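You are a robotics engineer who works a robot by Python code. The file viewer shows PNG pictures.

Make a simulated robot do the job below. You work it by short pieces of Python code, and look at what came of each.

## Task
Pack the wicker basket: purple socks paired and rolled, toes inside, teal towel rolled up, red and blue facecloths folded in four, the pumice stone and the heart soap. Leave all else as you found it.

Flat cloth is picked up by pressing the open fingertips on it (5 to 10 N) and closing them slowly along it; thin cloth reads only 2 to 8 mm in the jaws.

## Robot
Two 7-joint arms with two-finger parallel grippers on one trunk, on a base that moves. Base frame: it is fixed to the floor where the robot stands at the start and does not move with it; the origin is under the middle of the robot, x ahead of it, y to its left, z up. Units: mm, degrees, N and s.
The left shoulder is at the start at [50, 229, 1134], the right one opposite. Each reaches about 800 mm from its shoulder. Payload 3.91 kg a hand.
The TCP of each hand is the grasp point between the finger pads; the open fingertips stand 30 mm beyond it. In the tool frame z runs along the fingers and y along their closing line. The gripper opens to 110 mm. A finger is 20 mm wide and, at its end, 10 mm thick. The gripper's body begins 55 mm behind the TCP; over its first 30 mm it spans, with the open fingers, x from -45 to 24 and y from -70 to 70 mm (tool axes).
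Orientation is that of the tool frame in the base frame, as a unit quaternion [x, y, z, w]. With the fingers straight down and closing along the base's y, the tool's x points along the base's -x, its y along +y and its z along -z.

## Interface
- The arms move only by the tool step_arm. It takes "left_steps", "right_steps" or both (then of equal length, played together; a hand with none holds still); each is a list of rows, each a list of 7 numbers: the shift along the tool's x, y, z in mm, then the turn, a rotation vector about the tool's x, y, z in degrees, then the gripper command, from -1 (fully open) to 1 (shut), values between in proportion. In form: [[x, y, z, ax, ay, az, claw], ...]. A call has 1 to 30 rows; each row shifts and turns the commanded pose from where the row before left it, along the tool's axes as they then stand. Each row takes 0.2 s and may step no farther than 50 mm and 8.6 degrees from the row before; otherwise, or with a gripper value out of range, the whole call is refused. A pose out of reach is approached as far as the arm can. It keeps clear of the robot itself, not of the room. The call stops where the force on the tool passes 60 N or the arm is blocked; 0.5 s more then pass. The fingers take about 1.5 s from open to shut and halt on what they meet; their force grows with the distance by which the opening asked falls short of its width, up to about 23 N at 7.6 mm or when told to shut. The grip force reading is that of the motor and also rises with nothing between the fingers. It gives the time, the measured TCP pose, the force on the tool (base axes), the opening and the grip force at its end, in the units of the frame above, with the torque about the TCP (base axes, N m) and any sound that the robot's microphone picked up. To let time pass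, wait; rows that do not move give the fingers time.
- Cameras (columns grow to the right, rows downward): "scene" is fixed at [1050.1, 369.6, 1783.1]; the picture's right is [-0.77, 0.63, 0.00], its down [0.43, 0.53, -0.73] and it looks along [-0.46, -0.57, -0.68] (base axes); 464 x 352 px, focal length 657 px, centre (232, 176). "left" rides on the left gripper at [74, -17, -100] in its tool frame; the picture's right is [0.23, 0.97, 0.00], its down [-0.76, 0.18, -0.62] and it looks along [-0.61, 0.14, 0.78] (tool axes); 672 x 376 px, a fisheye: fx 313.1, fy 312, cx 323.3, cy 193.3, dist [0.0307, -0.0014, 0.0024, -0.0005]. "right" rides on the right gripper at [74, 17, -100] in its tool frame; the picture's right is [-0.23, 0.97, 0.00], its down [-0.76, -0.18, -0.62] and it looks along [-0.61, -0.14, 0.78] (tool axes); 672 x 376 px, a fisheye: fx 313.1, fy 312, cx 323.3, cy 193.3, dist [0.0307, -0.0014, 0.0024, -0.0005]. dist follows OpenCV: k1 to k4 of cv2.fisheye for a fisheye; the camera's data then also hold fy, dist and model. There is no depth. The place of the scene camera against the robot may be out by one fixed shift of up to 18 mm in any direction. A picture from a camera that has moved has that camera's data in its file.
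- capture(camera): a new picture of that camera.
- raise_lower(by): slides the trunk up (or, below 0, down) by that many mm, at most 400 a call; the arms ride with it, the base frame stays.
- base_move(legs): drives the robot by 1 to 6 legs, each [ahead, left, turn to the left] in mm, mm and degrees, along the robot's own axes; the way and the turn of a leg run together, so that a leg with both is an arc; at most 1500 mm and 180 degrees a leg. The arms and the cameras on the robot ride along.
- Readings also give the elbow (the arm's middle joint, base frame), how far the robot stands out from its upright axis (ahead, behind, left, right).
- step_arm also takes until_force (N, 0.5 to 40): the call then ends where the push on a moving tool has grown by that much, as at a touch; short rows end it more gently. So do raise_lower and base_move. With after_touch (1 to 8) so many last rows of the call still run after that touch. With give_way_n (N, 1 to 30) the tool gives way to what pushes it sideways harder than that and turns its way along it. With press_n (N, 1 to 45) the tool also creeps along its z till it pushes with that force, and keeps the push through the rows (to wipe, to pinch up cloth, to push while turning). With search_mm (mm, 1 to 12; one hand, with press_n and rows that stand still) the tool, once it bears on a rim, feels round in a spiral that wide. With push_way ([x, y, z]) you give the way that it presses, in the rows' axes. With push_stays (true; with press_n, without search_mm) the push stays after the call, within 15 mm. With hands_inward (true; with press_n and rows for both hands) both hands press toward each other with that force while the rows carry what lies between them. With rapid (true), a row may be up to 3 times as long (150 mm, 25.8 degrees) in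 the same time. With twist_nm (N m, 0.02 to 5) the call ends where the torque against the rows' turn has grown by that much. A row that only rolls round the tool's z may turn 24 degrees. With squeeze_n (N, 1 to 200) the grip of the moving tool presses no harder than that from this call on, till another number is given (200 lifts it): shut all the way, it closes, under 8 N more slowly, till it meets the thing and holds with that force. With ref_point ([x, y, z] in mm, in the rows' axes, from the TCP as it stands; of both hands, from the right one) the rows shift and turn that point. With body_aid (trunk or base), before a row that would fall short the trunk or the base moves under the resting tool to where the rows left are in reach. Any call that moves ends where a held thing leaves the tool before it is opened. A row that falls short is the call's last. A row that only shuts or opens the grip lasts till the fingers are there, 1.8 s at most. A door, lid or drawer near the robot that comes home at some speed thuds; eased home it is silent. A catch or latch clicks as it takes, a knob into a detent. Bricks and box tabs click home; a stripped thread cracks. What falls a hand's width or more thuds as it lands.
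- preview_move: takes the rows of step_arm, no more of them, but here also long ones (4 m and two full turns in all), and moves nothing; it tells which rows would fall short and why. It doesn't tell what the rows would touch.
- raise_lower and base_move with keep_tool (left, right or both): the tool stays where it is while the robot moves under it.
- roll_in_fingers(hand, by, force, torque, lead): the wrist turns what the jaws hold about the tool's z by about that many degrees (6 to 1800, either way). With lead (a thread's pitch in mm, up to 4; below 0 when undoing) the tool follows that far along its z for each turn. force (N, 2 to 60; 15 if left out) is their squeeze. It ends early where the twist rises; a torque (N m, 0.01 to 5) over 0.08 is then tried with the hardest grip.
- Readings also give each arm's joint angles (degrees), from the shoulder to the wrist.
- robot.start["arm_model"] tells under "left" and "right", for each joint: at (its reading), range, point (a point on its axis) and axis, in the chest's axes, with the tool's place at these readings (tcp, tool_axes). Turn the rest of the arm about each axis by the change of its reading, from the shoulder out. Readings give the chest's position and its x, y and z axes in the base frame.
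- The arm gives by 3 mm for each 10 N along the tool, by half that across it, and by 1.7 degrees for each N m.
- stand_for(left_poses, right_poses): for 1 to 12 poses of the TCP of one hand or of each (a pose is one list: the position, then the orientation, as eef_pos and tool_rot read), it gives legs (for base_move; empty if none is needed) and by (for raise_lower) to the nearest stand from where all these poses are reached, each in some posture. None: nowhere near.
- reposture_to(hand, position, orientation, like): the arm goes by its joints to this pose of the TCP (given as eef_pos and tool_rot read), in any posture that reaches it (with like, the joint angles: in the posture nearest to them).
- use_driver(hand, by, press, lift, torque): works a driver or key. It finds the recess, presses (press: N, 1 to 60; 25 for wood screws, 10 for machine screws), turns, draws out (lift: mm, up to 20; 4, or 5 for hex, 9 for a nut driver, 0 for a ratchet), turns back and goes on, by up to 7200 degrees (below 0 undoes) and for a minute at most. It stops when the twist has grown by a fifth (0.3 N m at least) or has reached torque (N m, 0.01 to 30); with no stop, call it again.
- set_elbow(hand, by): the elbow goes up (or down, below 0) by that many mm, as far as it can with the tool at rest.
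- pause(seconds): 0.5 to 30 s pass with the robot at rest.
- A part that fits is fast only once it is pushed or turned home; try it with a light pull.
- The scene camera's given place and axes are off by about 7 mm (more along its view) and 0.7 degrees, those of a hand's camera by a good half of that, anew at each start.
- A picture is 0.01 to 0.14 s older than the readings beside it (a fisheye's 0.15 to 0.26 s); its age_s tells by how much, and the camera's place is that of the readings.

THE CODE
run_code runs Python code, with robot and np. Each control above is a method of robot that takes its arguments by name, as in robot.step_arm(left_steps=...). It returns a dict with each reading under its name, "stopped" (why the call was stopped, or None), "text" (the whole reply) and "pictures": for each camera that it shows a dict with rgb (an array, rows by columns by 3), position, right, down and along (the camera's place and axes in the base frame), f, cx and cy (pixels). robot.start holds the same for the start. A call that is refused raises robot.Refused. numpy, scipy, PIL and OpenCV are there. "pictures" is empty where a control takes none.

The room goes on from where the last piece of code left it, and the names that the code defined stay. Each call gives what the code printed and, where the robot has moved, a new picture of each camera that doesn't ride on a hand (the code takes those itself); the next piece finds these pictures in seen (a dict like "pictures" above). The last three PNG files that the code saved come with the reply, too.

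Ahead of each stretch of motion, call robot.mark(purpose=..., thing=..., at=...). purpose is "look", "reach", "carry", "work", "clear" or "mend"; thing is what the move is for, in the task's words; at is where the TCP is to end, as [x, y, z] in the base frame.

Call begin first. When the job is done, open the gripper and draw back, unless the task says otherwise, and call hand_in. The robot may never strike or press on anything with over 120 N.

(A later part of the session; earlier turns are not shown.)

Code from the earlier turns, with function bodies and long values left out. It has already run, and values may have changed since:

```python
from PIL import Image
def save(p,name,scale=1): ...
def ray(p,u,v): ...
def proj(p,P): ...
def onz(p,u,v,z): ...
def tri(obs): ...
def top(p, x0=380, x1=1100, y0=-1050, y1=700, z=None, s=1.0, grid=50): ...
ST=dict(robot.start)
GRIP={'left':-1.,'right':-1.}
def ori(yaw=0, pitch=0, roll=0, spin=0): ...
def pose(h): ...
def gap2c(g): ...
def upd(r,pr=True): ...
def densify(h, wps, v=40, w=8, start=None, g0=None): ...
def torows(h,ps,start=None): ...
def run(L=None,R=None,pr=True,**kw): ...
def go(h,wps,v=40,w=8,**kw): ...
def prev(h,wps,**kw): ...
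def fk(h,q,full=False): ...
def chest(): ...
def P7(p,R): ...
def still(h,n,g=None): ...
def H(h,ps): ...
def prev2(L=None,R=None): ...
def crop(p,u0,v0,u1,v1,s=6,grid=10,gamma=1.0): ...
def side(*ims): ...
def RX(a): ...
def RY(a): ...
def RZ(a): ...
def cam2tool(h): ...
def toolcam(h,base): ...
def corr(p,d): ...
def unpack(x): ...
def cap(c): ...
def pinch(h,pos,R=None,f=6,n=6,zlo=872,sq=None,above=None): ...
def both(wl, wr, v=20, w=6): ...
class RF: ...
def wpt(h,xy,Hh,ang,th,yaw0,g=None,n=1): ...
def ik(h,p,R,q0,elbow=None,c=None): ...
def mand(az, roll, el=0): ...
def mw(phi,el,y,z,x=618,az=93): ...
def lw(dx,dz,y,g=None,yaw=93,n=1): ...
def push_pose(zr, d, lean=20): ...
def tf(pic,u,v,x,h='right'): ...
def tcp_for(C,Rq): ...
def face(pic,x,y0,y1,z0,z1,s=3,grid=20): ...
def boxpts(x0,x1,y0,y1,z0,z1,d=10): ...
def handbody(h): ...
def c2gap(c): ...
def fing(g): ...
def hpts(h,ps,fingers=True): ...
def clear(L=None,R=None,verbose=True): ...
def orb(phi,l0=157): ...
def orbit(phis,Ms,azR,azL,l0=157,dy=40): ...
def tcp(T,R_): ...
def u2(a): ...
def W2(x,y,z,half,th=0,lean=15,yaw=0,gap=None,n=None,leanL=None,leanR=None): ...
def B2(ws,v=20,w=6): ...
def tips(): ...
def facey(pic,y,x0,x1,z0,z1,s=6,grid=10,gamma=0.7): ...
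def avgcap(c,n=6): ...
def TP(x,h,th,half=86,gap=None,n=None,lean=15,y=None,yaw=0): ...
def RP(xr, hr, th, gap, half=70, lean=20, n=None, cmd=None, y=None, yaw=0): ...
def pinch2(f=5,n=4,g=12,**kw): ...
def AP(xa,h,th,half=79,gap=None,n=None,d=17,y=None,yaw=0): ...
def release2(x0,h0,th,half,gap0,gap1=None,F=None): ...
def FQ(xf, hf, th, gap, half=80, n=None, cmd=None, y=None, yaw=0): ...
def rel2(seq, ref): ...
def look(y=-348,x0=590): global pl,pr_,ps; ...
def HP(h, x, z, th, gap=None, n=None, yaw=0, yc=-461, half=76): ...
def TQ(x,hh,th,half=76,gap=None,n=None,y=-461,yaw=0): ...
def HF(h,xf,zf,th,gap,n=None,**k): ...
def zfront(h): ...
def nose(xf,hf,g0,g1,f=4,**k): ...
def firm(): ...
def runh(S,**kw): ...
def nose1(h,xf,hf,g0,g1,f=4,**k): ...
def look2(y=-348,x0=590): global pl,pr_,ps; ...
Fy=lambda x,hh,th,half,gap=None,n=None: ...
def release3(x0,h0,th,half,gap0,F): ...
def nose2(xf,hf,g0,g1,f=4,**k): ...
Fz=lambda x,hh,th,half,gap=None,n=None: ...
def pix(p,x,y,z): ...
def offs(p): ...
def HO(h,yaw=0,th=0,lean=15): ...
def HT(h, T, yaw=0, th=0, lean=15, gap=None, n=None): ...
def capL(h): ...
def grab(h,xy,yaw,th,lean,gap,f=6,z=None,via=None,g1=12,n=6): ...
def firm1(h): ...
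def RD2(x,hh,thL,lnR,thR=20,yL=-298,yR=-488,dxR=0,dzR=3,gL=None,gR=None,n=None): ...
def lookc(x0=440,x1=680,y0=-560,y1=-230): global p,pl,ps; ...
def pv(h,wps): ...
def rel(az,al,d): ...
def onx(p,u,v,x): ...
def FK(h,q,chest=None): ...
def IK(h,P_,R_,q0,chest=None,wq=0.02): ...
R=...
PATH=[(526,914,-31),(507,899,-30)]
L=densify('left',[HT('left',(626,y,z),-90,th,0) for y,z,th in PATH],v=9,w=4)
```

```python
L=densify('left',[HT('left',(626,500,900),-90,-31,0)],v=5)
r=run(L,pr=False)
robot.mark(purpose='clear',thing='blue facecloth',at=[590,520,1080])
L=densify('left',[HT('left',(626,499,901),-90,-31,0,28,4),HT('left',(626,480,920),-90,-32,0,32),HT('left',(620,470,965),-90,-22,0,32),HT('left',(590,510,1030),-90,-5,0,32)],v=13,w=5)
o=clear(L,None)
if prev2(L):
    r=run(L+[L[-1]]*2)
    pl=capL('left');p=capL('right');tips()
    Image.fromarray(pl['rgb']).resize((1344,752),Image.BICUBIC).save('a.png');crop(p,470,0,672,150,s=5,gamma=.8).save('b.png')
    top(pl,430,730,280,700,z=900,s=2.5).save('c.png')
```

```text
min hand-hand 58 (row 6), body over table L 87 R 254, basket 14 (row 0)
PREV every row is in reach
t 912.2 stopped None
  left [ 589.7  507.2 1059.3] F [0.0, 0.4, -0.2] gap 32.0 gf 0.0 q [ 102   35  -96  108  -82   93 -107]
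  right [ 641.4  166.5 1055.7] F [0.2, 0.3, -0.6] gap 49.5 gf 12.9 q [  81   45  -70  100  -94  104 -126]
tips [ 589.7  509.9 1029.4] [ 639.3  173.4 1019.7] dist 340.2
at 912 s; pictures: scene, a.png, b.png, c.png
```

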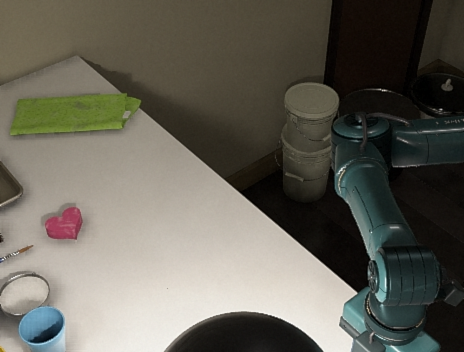

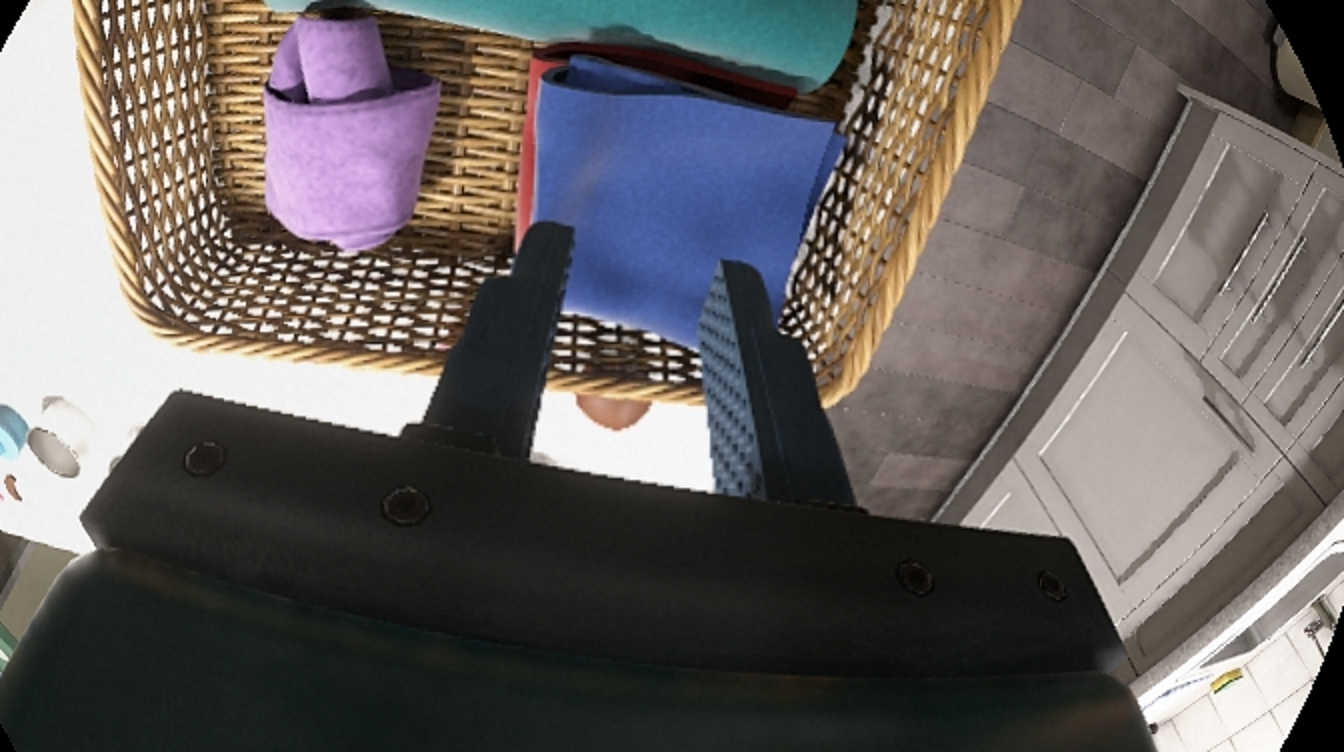

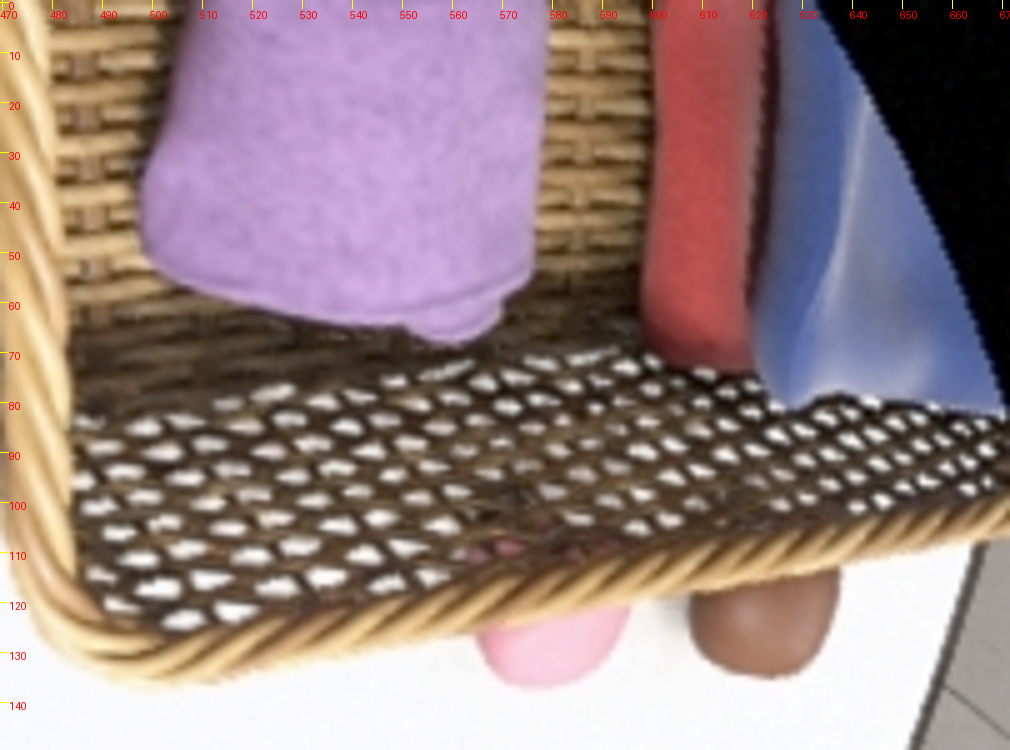

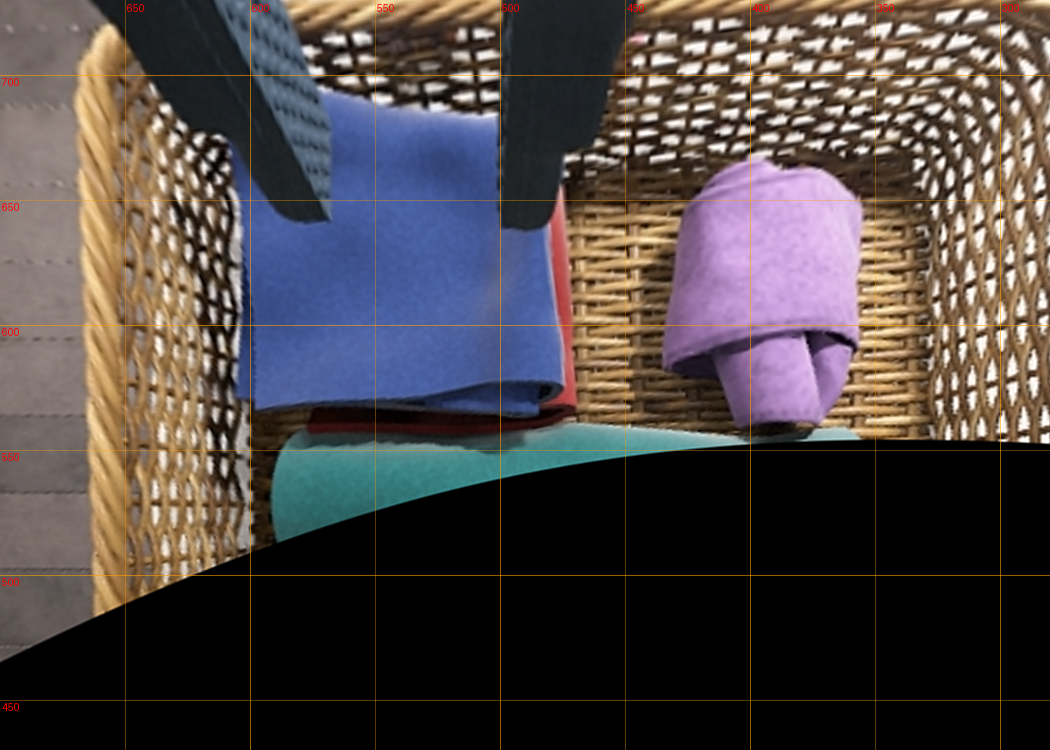

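```python
pl_b=pl
L=densify('left',[HT('left',(560,640,1045),-90,10,0,32),HT('left',(540,760,1030),-90,28,0,32)],v=22,w=5)
R=densify('right',[HT('right',(636,260,1020),90,0,0,None,6),HT('right',(630,480,1005),90,0,0),HT('right',(626,560,975),90,0,0),HT('right',(626,569,945),90,0,0)],v=22,w=5)
o=clear(L,R)
if o[:,0].min()>30 and prev2(L,R):
    robot.mark(purpose='carry',thing='pumice stone',at=[628,562,940])
    r=run(L,R+[R[-1]]*2)
    pl=capL('left');p=capL('right');tips()
    Image.fromarray(pl['rgb']).resize((1344,752),Image.BICUBIC).save('a.png');Image.fromarray(p['rgb']).resize((1344,752),Image.BICUBIC).save('b.png')
    top(p,430,730,400,700,z=905,s=2.5).save('c.png')
```

```text
min hand-hand 111 (row 22), body over table L 221 R 179, basket 49 (row 22)
PREV every row is in reach
t 917.3 stopped None
  left [ 540.4  774.2 1056.1] F [-0.1, 0.4, -0.1] gap 32.0 gf 0.2 q [  93   89  -89  104  -62   86 -166]
  right [628.  562.2 981. ] F [-0.1, 0.0, -0.5] gap 49.5 gf 12.5 q [  83  -23  -86   45 -100   90 -112]
tips [ 540.4  760.1 1029.6] [626.1 569.3 945. ] dist 225.6
at 917 s; pictures: scene, a.png, b.png, c.png
```

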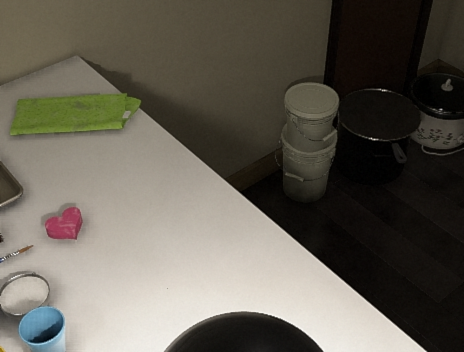

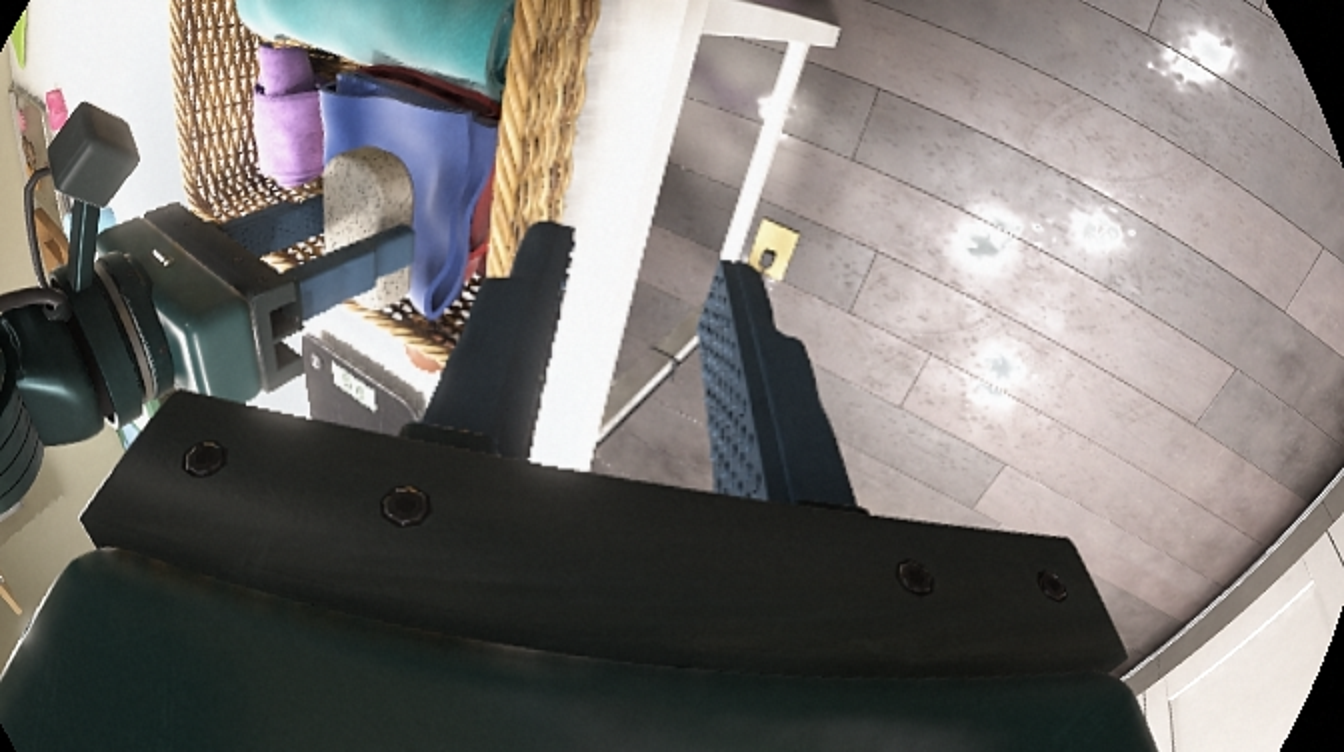

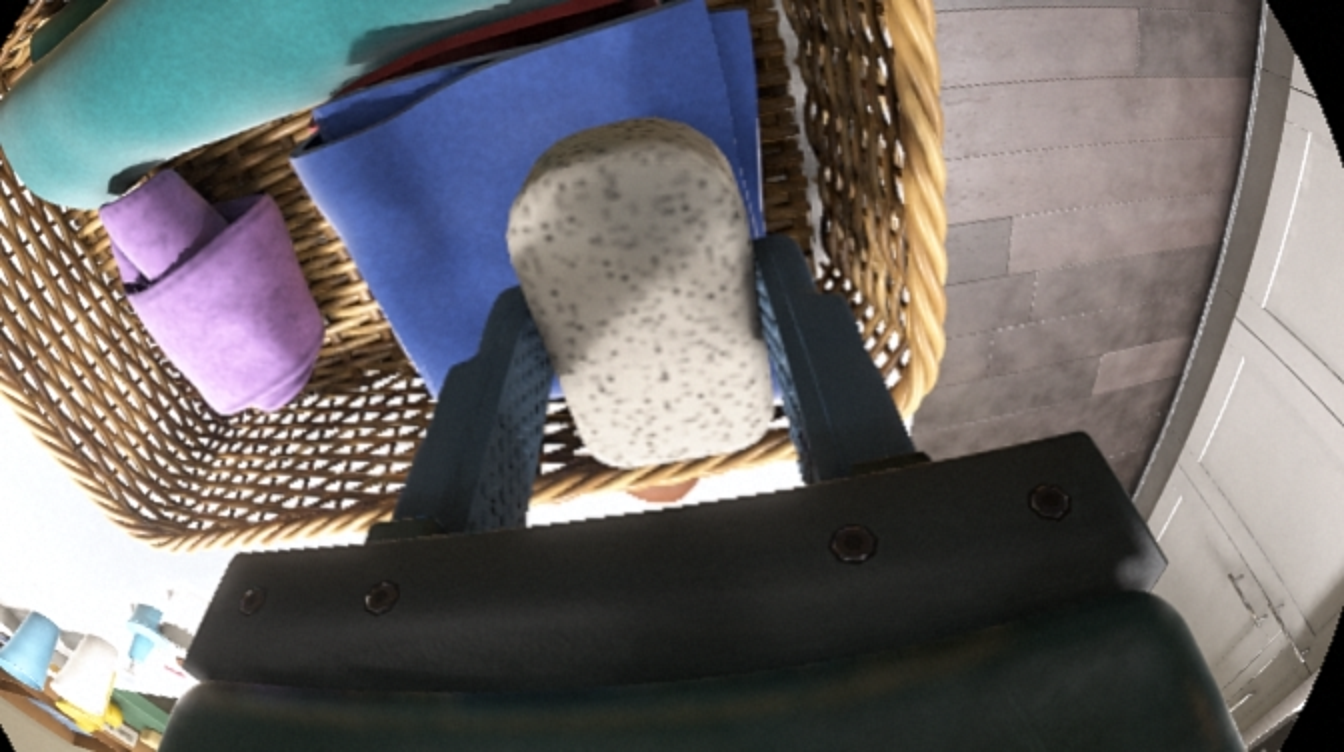

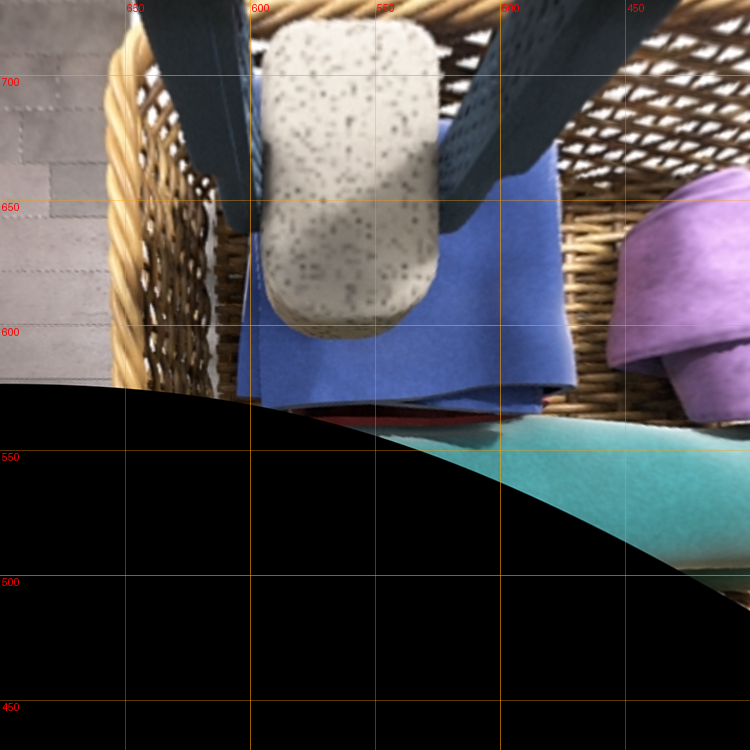

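```python
R=densify('right',[HT('right',(626,565,930),90,0,0),HT('right',(626,565,894),90,0,0)],v=5,w=5)
print(prev2(None,R))
r=run(None,R,until_force=1.6)
pl=capL('left');p=capL('right');tips()
crop(pl,110,0,290,190,s=5,gamma=.8).save('a.png');Image.fromarray(p['rgb']).resize((1344,752),Image.BICUBIC).save('b.png')
```

```text
PREV every row is in reach
True
t 920.0 stopped stopped in row 11 (right hand): the force on the tool changed by as much as was asked; the commanded pose now lies on the row's line, as far along as the tool got
  left [ 540.3  774.3 1056.1] F [0.0, 0.4, -0.1] gap 32.0 gf 0.0 q [  93   89  -89  104  -62   86 -166]
  right [628.3 558.3 943.9] F [-0.1, 0.4, 0.9] gap 49.5 gf 13.0 q [  79  -22  -88   45 -101   87 -112]
tips [ 540.3  760.2 1029.6] [626.4 565.4 907.9] dist 245.3
at 920 s; pictures: scene, a.png, b.png
```

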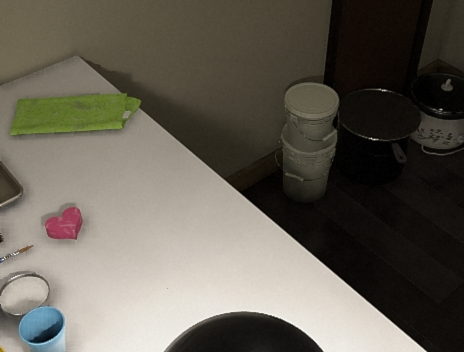

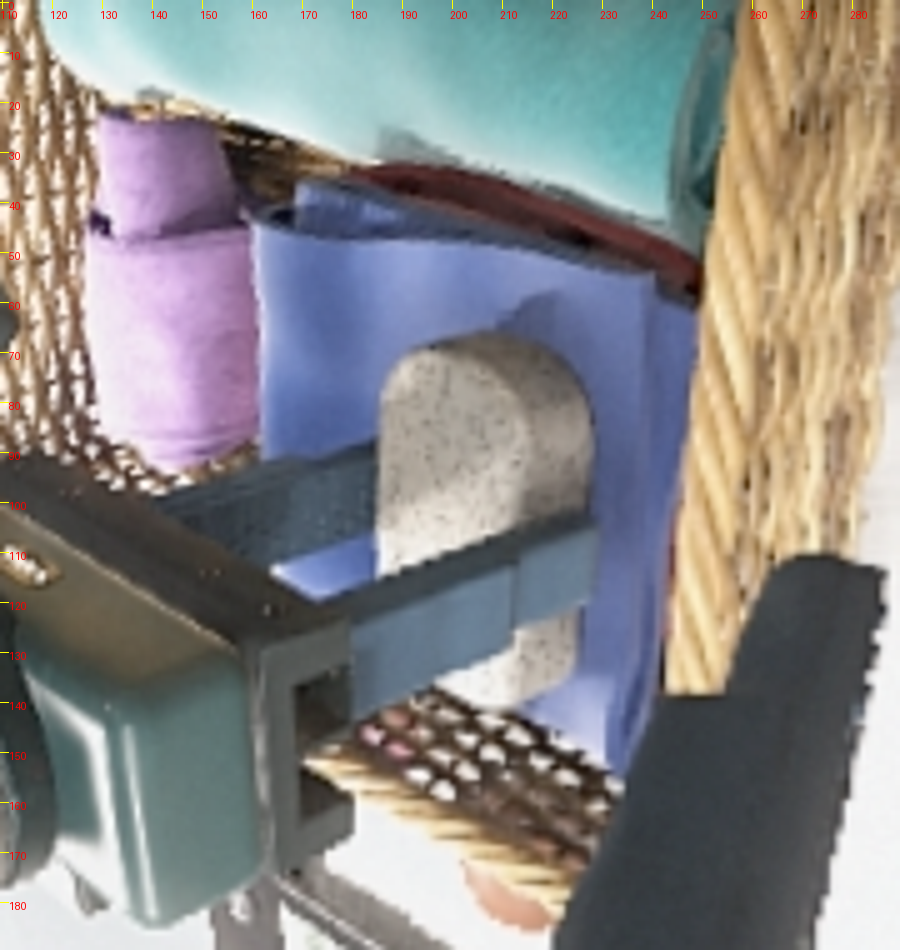

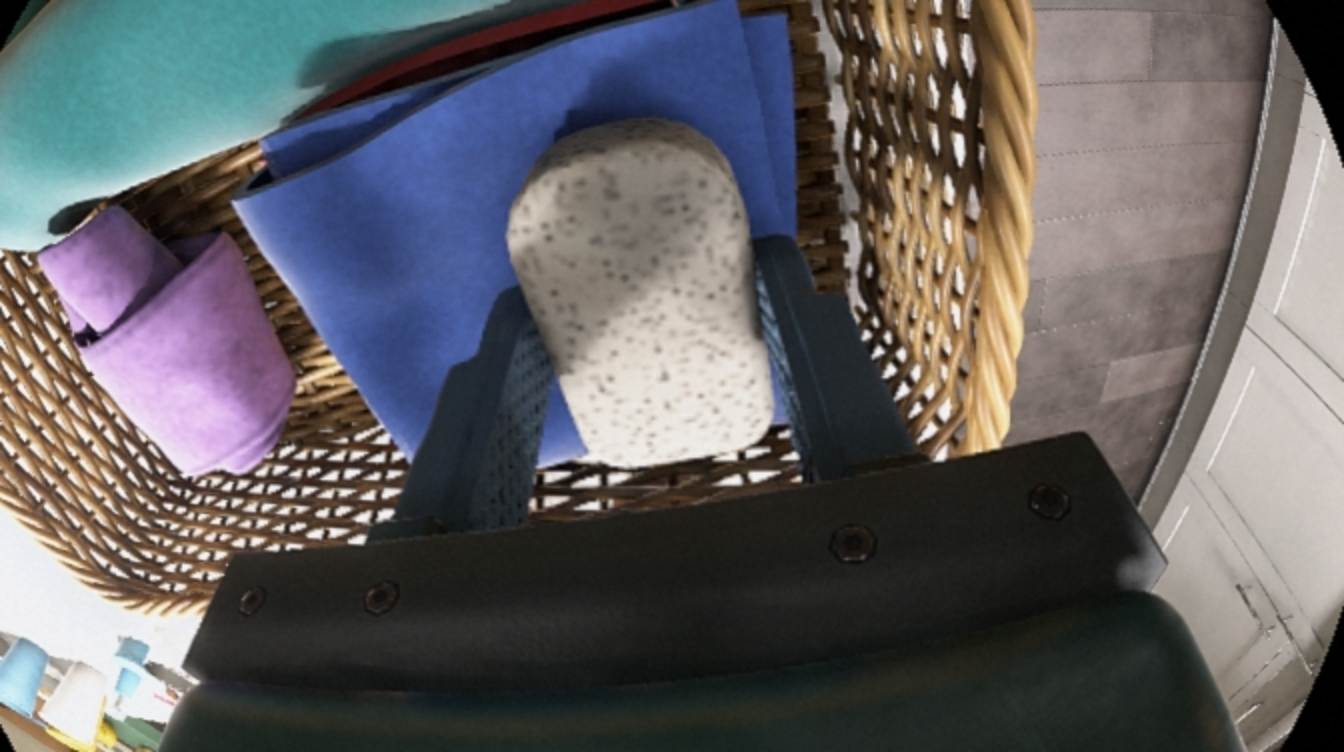

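```python
GRIP['right']=gap2c(ST['right_finger_gap'])
t=tips()['right']
robot.mark(purpose='clear',thing='pumice stone',at=[602,500,1056])
R=densify('right',[HT('right',(626,565,908.5),90,0,0,60,4),HT('right',(626,565,950),90,0,0,64),HT('right',(600,510,1015),85,0,0,70)],v=14,w=6)
o=clear(None,R)
if prev2(None,R):
    r=run(None,R+[R[-1]],squeeze_n=200)
    pl=capL('left');p=capL('right');tips()
    crop(pl,110,0,290,190,s=5,gamma=.8).save('a.png');Image.fromarray(p['rgb']).resize((1344,752),Image.BICUBIC).save('b.png')
    top(p,430,730,280,700,z=905,s=2.5).save('c.png')
```

```text
tips [ 540.3  760.2 1029.6] [626.4 565.4 907.9] dist 245.3
min hand-hand 115 (row 5), body over table L 221 R 142, basket 23 (row 3)
PREV every row is in reach
t 923.4 stopped None
  left [ 540.4  774.4 1056.1] F [-0.1, 0.3, -0.1] gap 32.0 gf 0.0 q [  93   89  -89  104  -62   86 -166]
  right [ 601.6  503.  1051.3] F [0.0, 0.4, 0.1] gap 70.4 gf 0.0 q [ 88  -8 -81  71 -95  98 -96]
tips [ 540.4  760.3 1029.6] [ 599.5  509.9 1015.3] dist 257.7
at 923 s; pictures: scene, a.png, b.png, c.png
```

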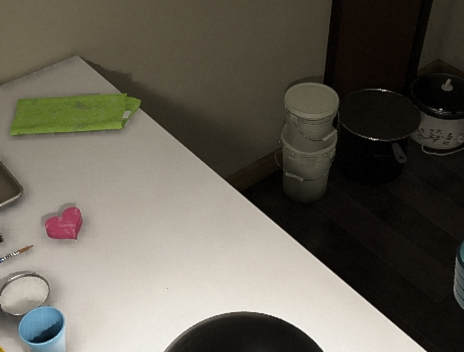

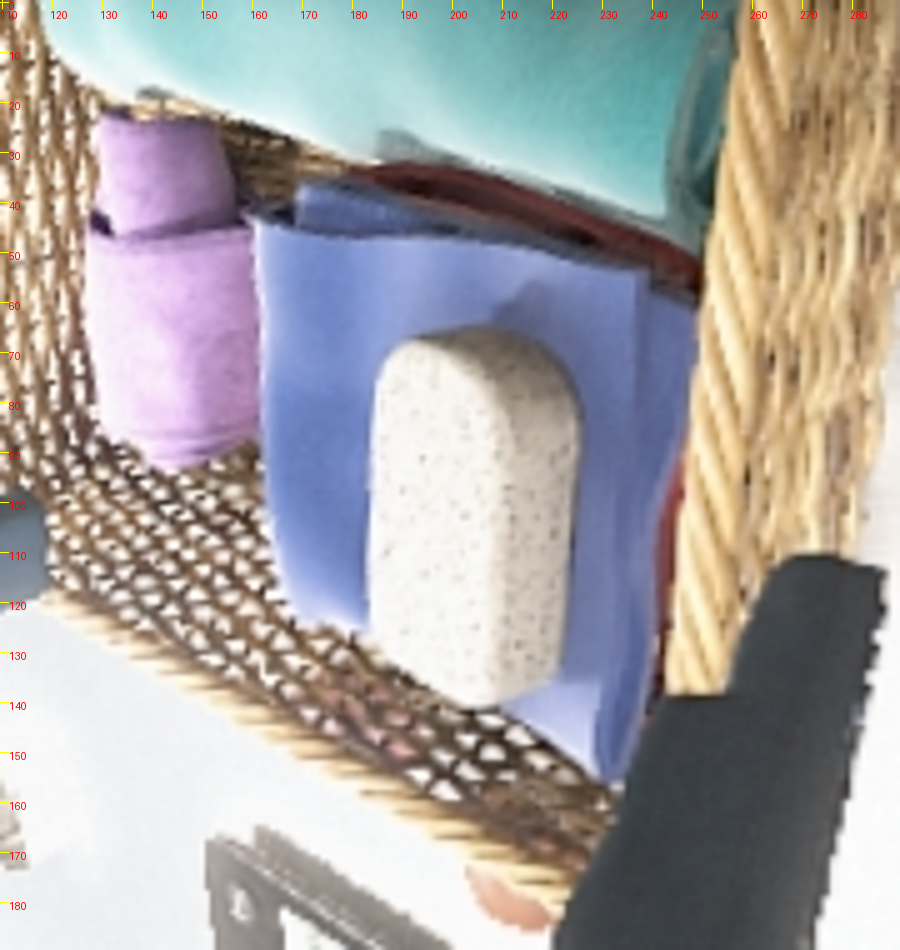

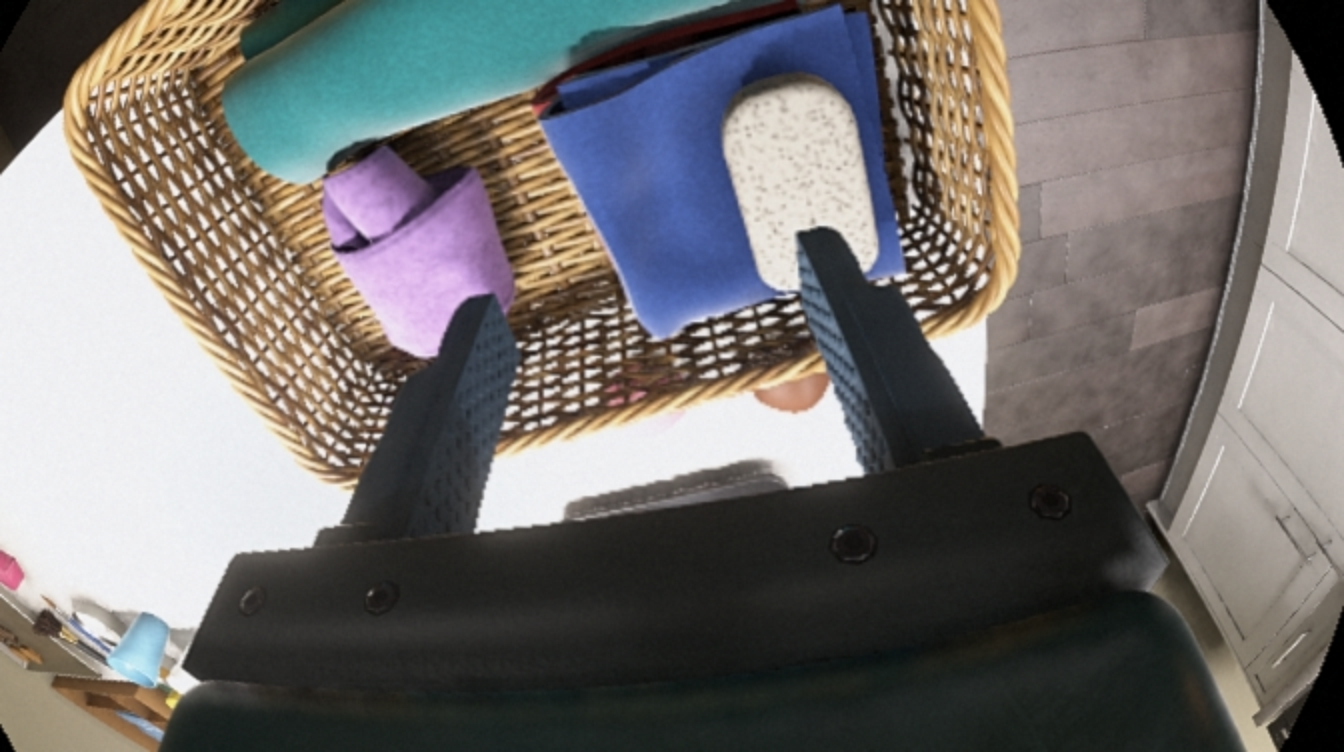

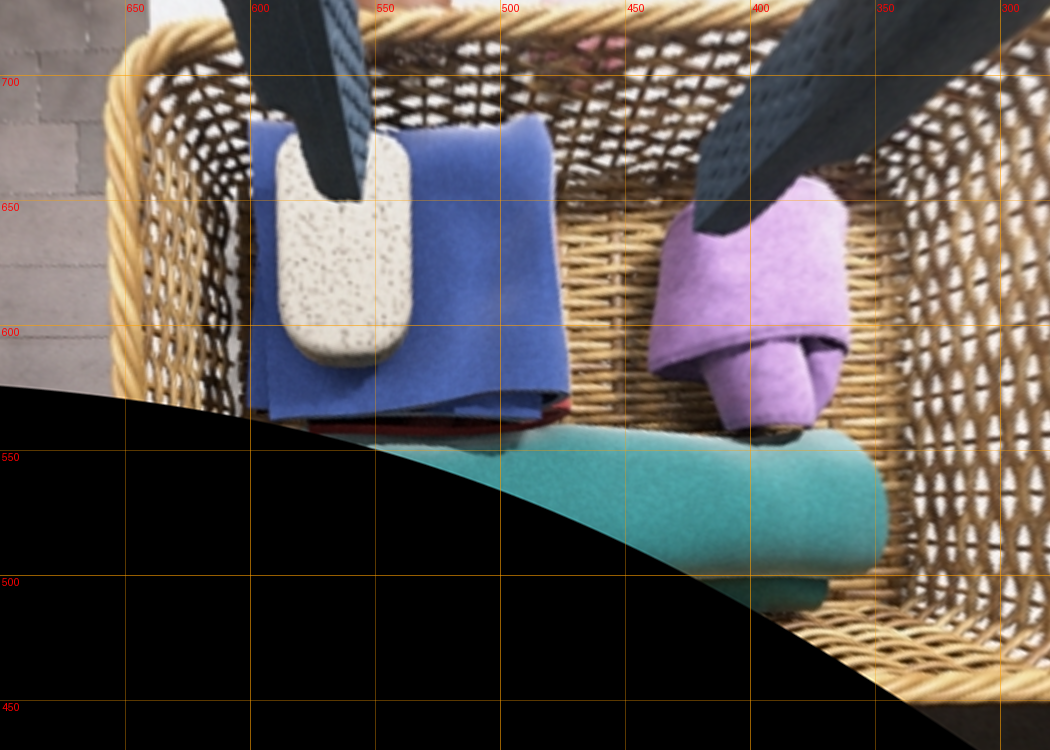

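```python
p_b=p
robot.mark(purpose='reach',thing='heart soap',at=[767,-478,892])
R=densify('right',[HT('right',(540,390,1010),80,0,8,80)],v=22,w=6)
o=clear(None,R)
if prev2(None,R):
    r=run(None,R+[R[-1]])
    p=capL('right');tips()
    Image.fromarray(p['rgb']).resize((1344,752),Image.BICUBIC).save('b.png')
    c=pix(p,610,392,885).astype(int);print(c)
    crop(p,c[0]-70,max(c[1]-75,0),c[0]+70,c[1]+65,s=7,gamma=1.2).save('a.png')
```

```text
min hand-hand 174 (row 0), body over table L 221 R 237, basket 83 (row 6)
PREV every row is in reach
t 925.2 stopped None
  left [ 540.3  774.5 1055.9] F [-0.1, 0.7, -0.4] gap 32.0 gf 0.2 q [  92   89  -89  104  -62   86 -166]
  right [ 546.1  382.2 1045.6] F [-0.1, 0.3, -0.5] gap 78.7 gf 0.1 q [ 85  16 -80 101 -84  99 -84]
tips [ 540.3  760.4 1029.4] [ 539.9  389.9 1009.9] dist 370.9
[362 160]
at 925 s; pictures: scene, b.png, a.png
```

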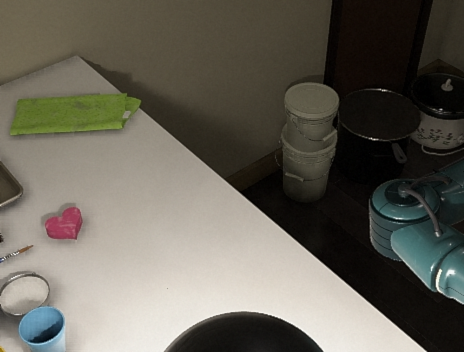

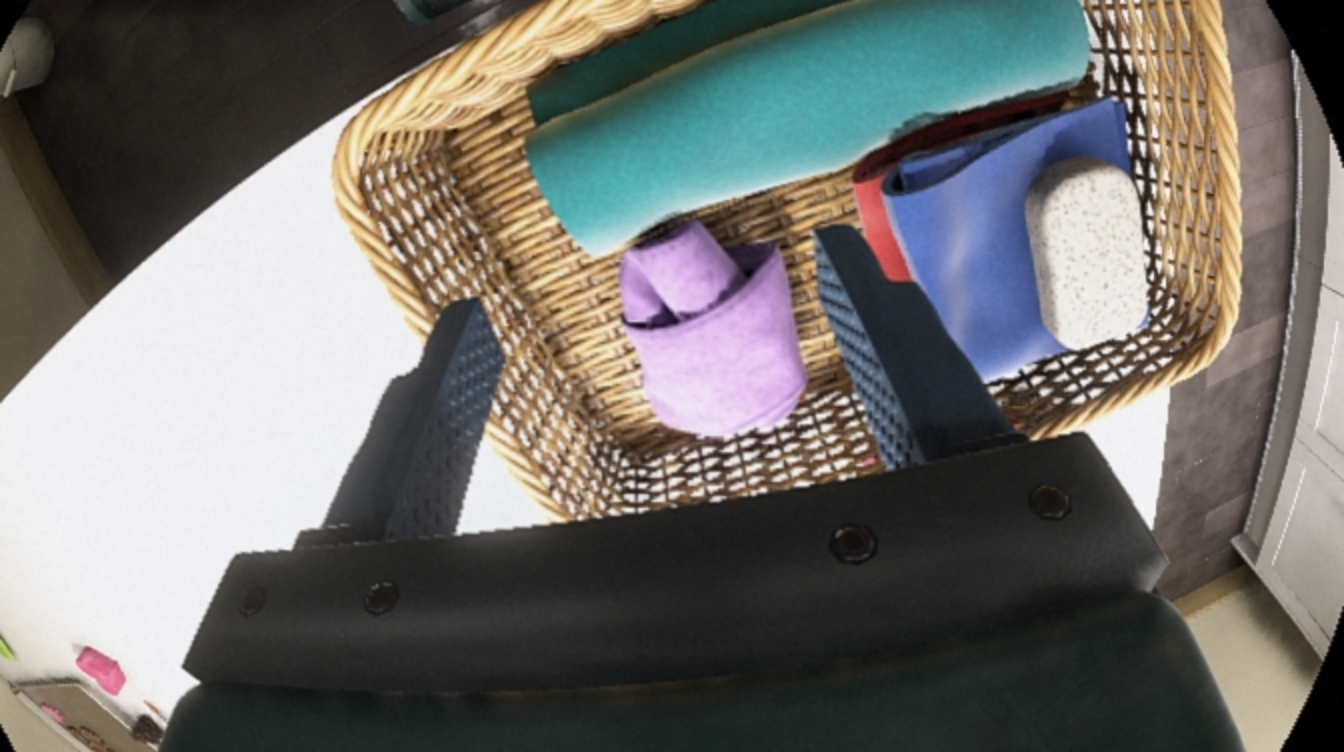

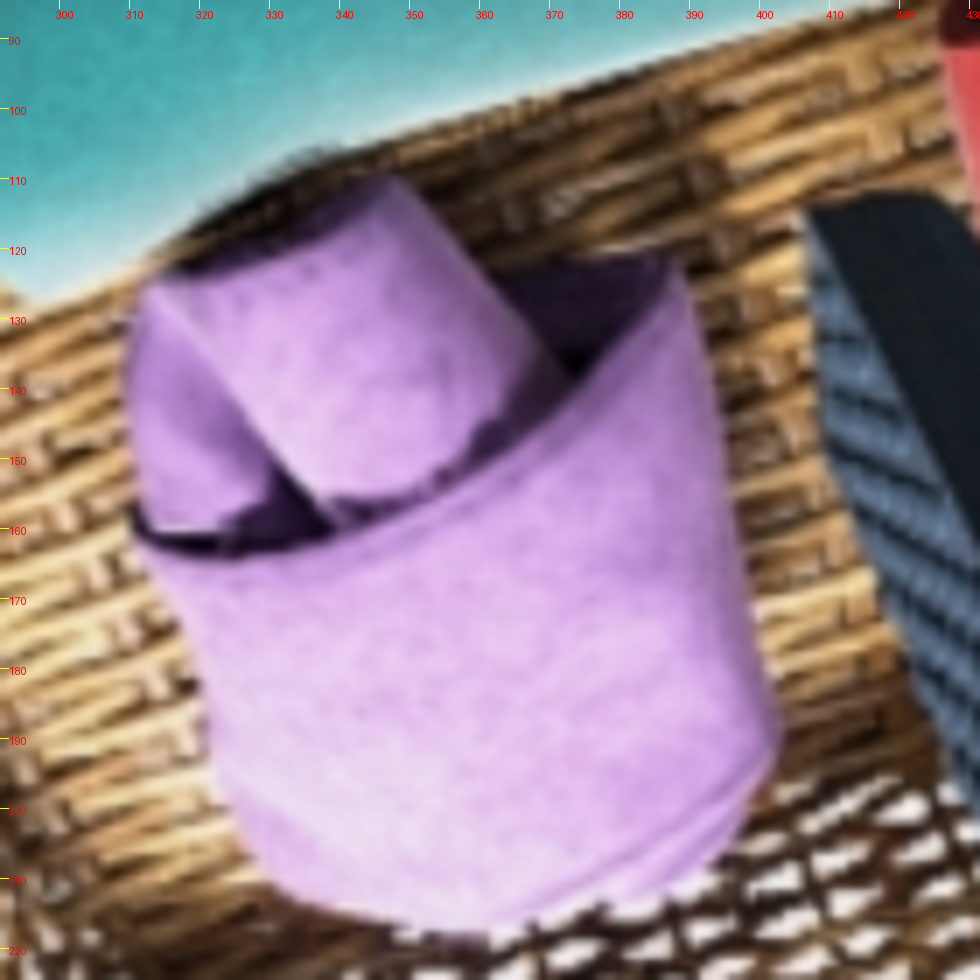

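```python
R=densify('right',[HT('right',(620,210,1010),45,0,4,95),HT('right',(715,0,990),0,0,0,104)],v=26,w=6)
o=clear(None,R)
if prev2(None,R):
    r=run(None,R)
    if not r['stopped']:
        r=robot.base_move(legs=[[14,-440,0]]);upd(r)
        print(ST['robot x, y, heading'],ST['chest position'],r['stopped'])
        p=capL('right');pl=capL('left');ps=cap('scene');tips()
        Image.fromarray(p['rgb']).resize((1344,752),Image.BICUBIC).save('b.png')
        side(top(p,690,860,-560,-400,z=874,s=4,grid=20),top(ps,690,860,-560,-400,z=874,s=4,grid=20)).save('a.png')
```

```text
min hand-hand 301 (row 0), body over table L 220 R 224, basket 69 (row 5)
PREV every row is in reach
t 929.2 stopped None
  left [ 540.4  774.4 1056. ] F [-0.1, 0.5, -0.4] gap 32.0 gf 0.0 q [  92   89  -89  104  -62   86 -166]
  right [ 718.3   -6.3 1025.1] F [0.1, 0.7, 0.0] gap 104.9 gf 0.1 q [ 83  52 -77  71 -96  96 -72]
t 933.5 stopped None
  left [ 555.   343.3 1056.5] F [-0.1, 0.5, -0.4] gap 32.0 gf 0.1 q [  92   89  -89  104  -62   86 -166]
  right [ 733.2 -437.4 1025.6] F [-0.1, 0.2, 0.1] gap 104.9 gf 0.0 q [ 83  52 -77  71 -96  96 -72]
[186.7, -53.1, 0.2] [186.2, -51.5, 1205.6] None
tips [ 555.   329.2 1030. ] [ 731.2 -430.2  989.6] dist 780.6
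at 934 s; pictures: scene, b.png, a.png
```

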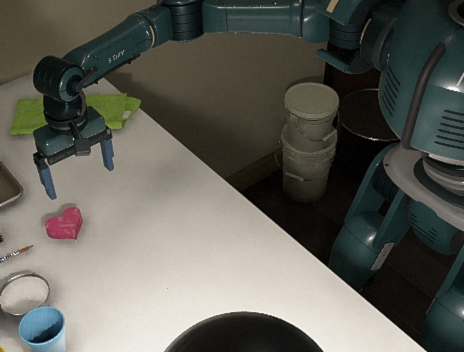

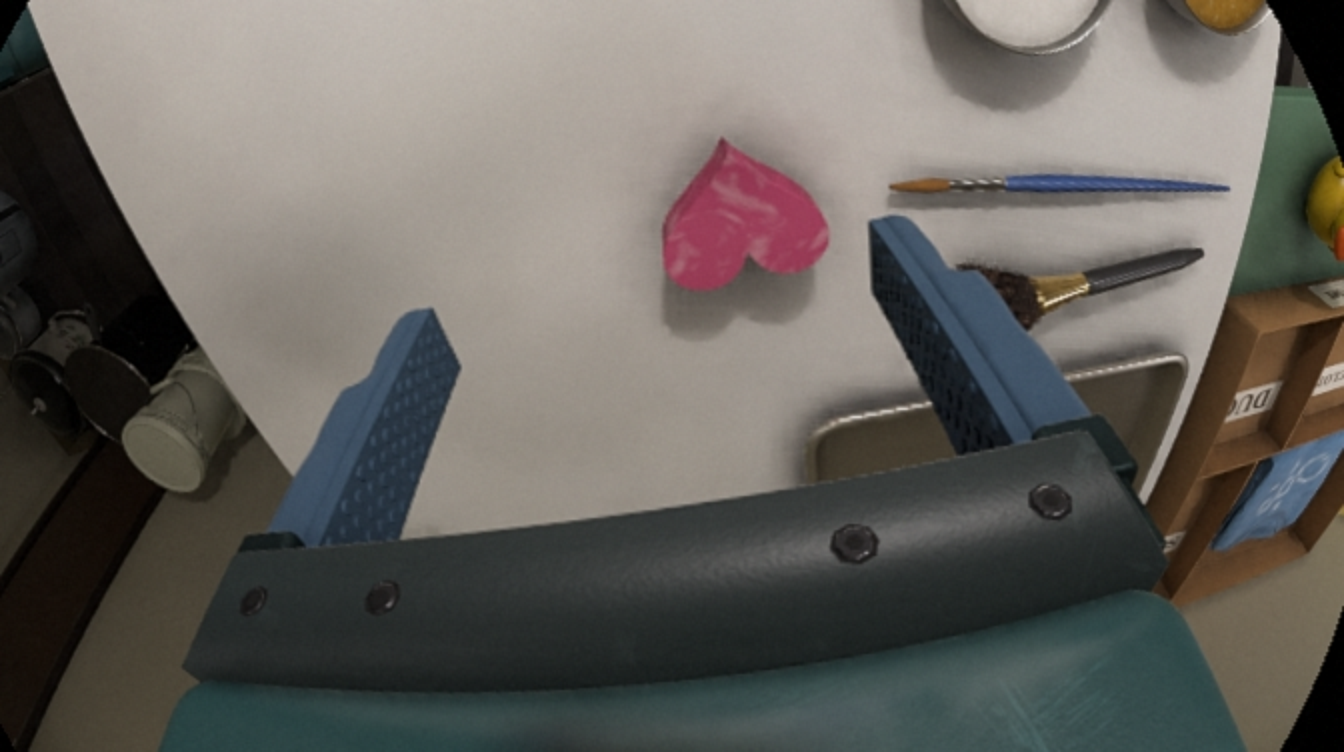

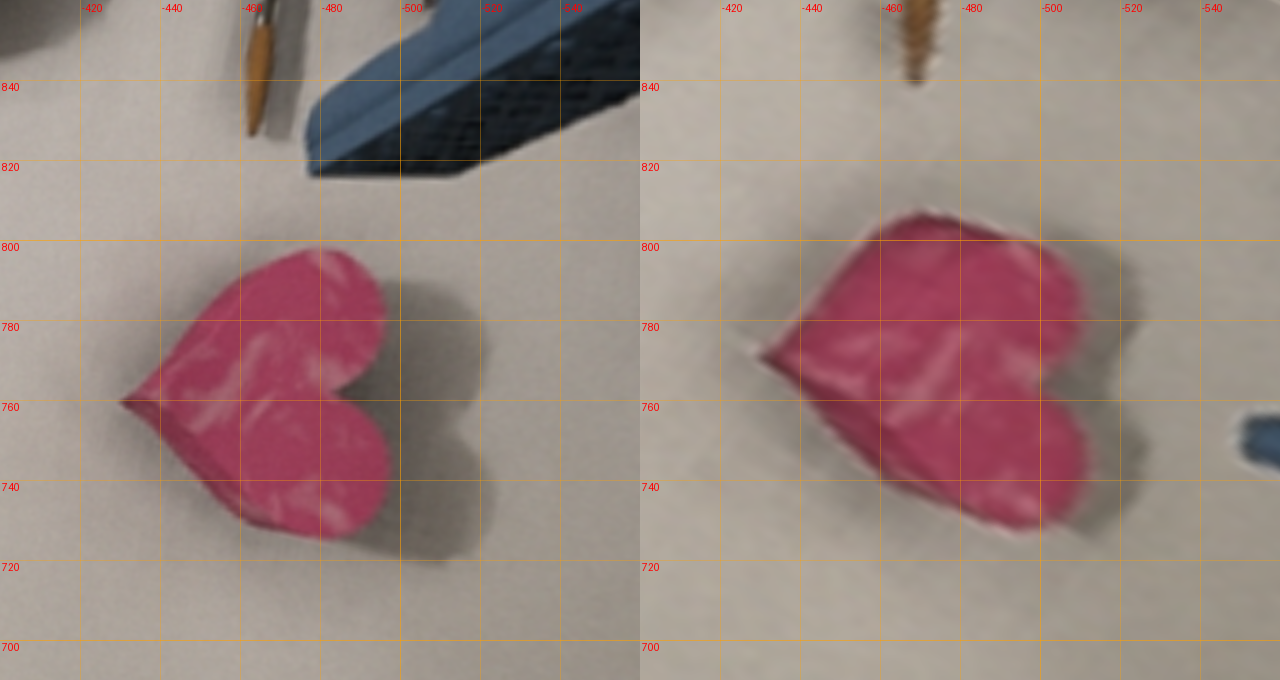

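```python
R=densify('right',[HT('right',(757,-470,930),0,0,0,96),HT('right',(762,-478,895),0,0,0,92),HT('right',(762,-478,860),0,0,0,90)],v=16,w=6)
o=clear(None,R)
if prev2(None,R):
    r=run(None,R+[R[-1]],pr=False);print(ST['right_force'],r['stopped'])
    if not r['stopped']:
        r=run(None,[(*pose('right'),1.0)],squeeze_n=10)
        r=run(None,still('right',1))
    p=capL('right');tips()
    Image.fromarray(p['rgb']).resize((1344,752),Image.BICUBIC).save('b.png')
```

```text
min hand-hand 660 (row 0), body over table L 221 R 94, basket 97 (row 0)
PREV every row is in reach
[0.3, 0.9, 0.0] None
t 937.6 stopped None
  left [ 555.3  343.3 1056.3] F [-0.2, 0.6, -0.5] gap 32.0 gf 0.1 q [  92   89  -89  104  -62   86 -166]
  right [ 765.  -485.1  895.4] F [0.4, 0.8, -0.1] gap 72.9 gf 8.8 q [ 73  43 -79  45 -98  81 -88]
t 937.9 stopped None
  left [ 555.3  343.3 1056.3] F [-0.2, 0.5, -0.4] gap 32.0 gf 0.2 q [  92   89  -89  104  -62   86 -166]
  right [ 765.  -485.1  895.4] F [0.4, 0.7, -0.1] gap 72.9 gf 8.2 q [ 73  43 -79  45 -98  81 -88]
tips [ 555.3  329.2 1029.8] [ 763.  -478.1  859.4] dist 850.8
at 938 s; pictures: scene, b.png
```

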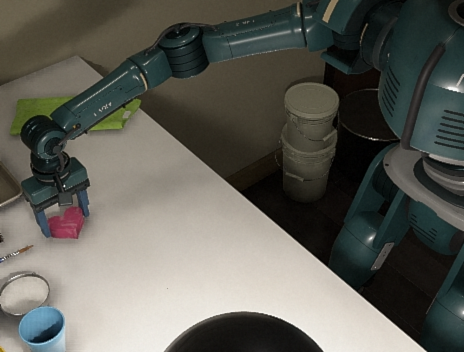

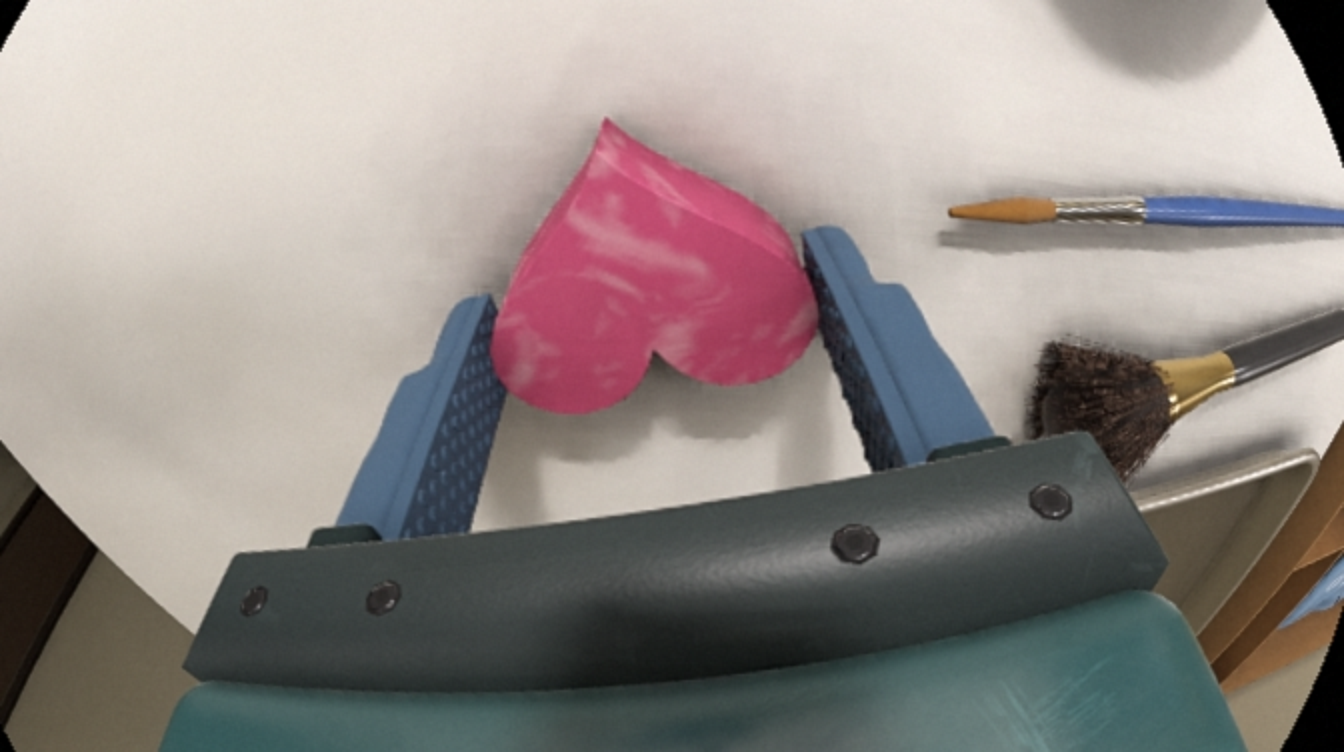

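```python
robot.mark(purpose='carry',thing='heart soap',at=[627,488,945])
R=densify('right',[HT('right',(762,-478,890),0,0,0,None,3),HT('right',(740,-430,950),0,0,0),HT('right',(680,-250,1000),0,0,0),HT('right',(635,40,1000),0,0,0)],v=24,w=6)
o=clear(None,R)
if o[:,0].min()>30 and prev2(None,R):
    r=run(None,R)
    if not r['stopped']:
        r=robot.base_move(legs=[[-10,433,0]]);upd(r)
        print(ST['robot x, y, heading'],ST['chest position'],r['stopped'])
        p=capL('right');pl=capL('left');tips()
        Image.fromarray(p['rgb']).resize((1344,752),Image.BICUBIC).save('b.png')
        crop(pl,90,0,290,190,s=5,gamma=.8).save('a.png')
        top(p,430,730,280,700,z=910,s=2.5).save('c.png')
```

```text
min hand-hand 170 (row 28), body over table L 221 R 104, basket 97 (row 0)
PREV every row is in reach
t 944.3 stopped None
  left [ 555.4  343.  1056.4] F [0.0, 0.7, -0.6] gap 32.0 gf 0.0 q [  92   89  -89  104  -62   86 -166]
  right [ 636.8   33.  1036.4] F [0.0, 0.2, -0.7] gap 72.9 gf 8.4 q [ 86  -2 -81  75 -97  98 -14]
t 948.6 stopped None
  left [ 544.4  777.  1056. ] F [-0.2, 0.6, -0.2] gap 32.0 gf 0.2 q [  92   89  -89  104  -62   86 -166]
  right [ 624.9  466.9 1036.2] F [-0.2, 0.3, -0.7] gap 72.9 gf 8.9 q [ 86  -2 -81  75 -97  98 -14]
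[175.9, 379.3, -0.2] [174.8, 383.2, 1206.5] None
tips [ 544.4  762.9 1029.5] [ 623.   473.9 1000.2] dist 300.9
at 949 s; pictures: scene, b.png, a.png, c.png
```

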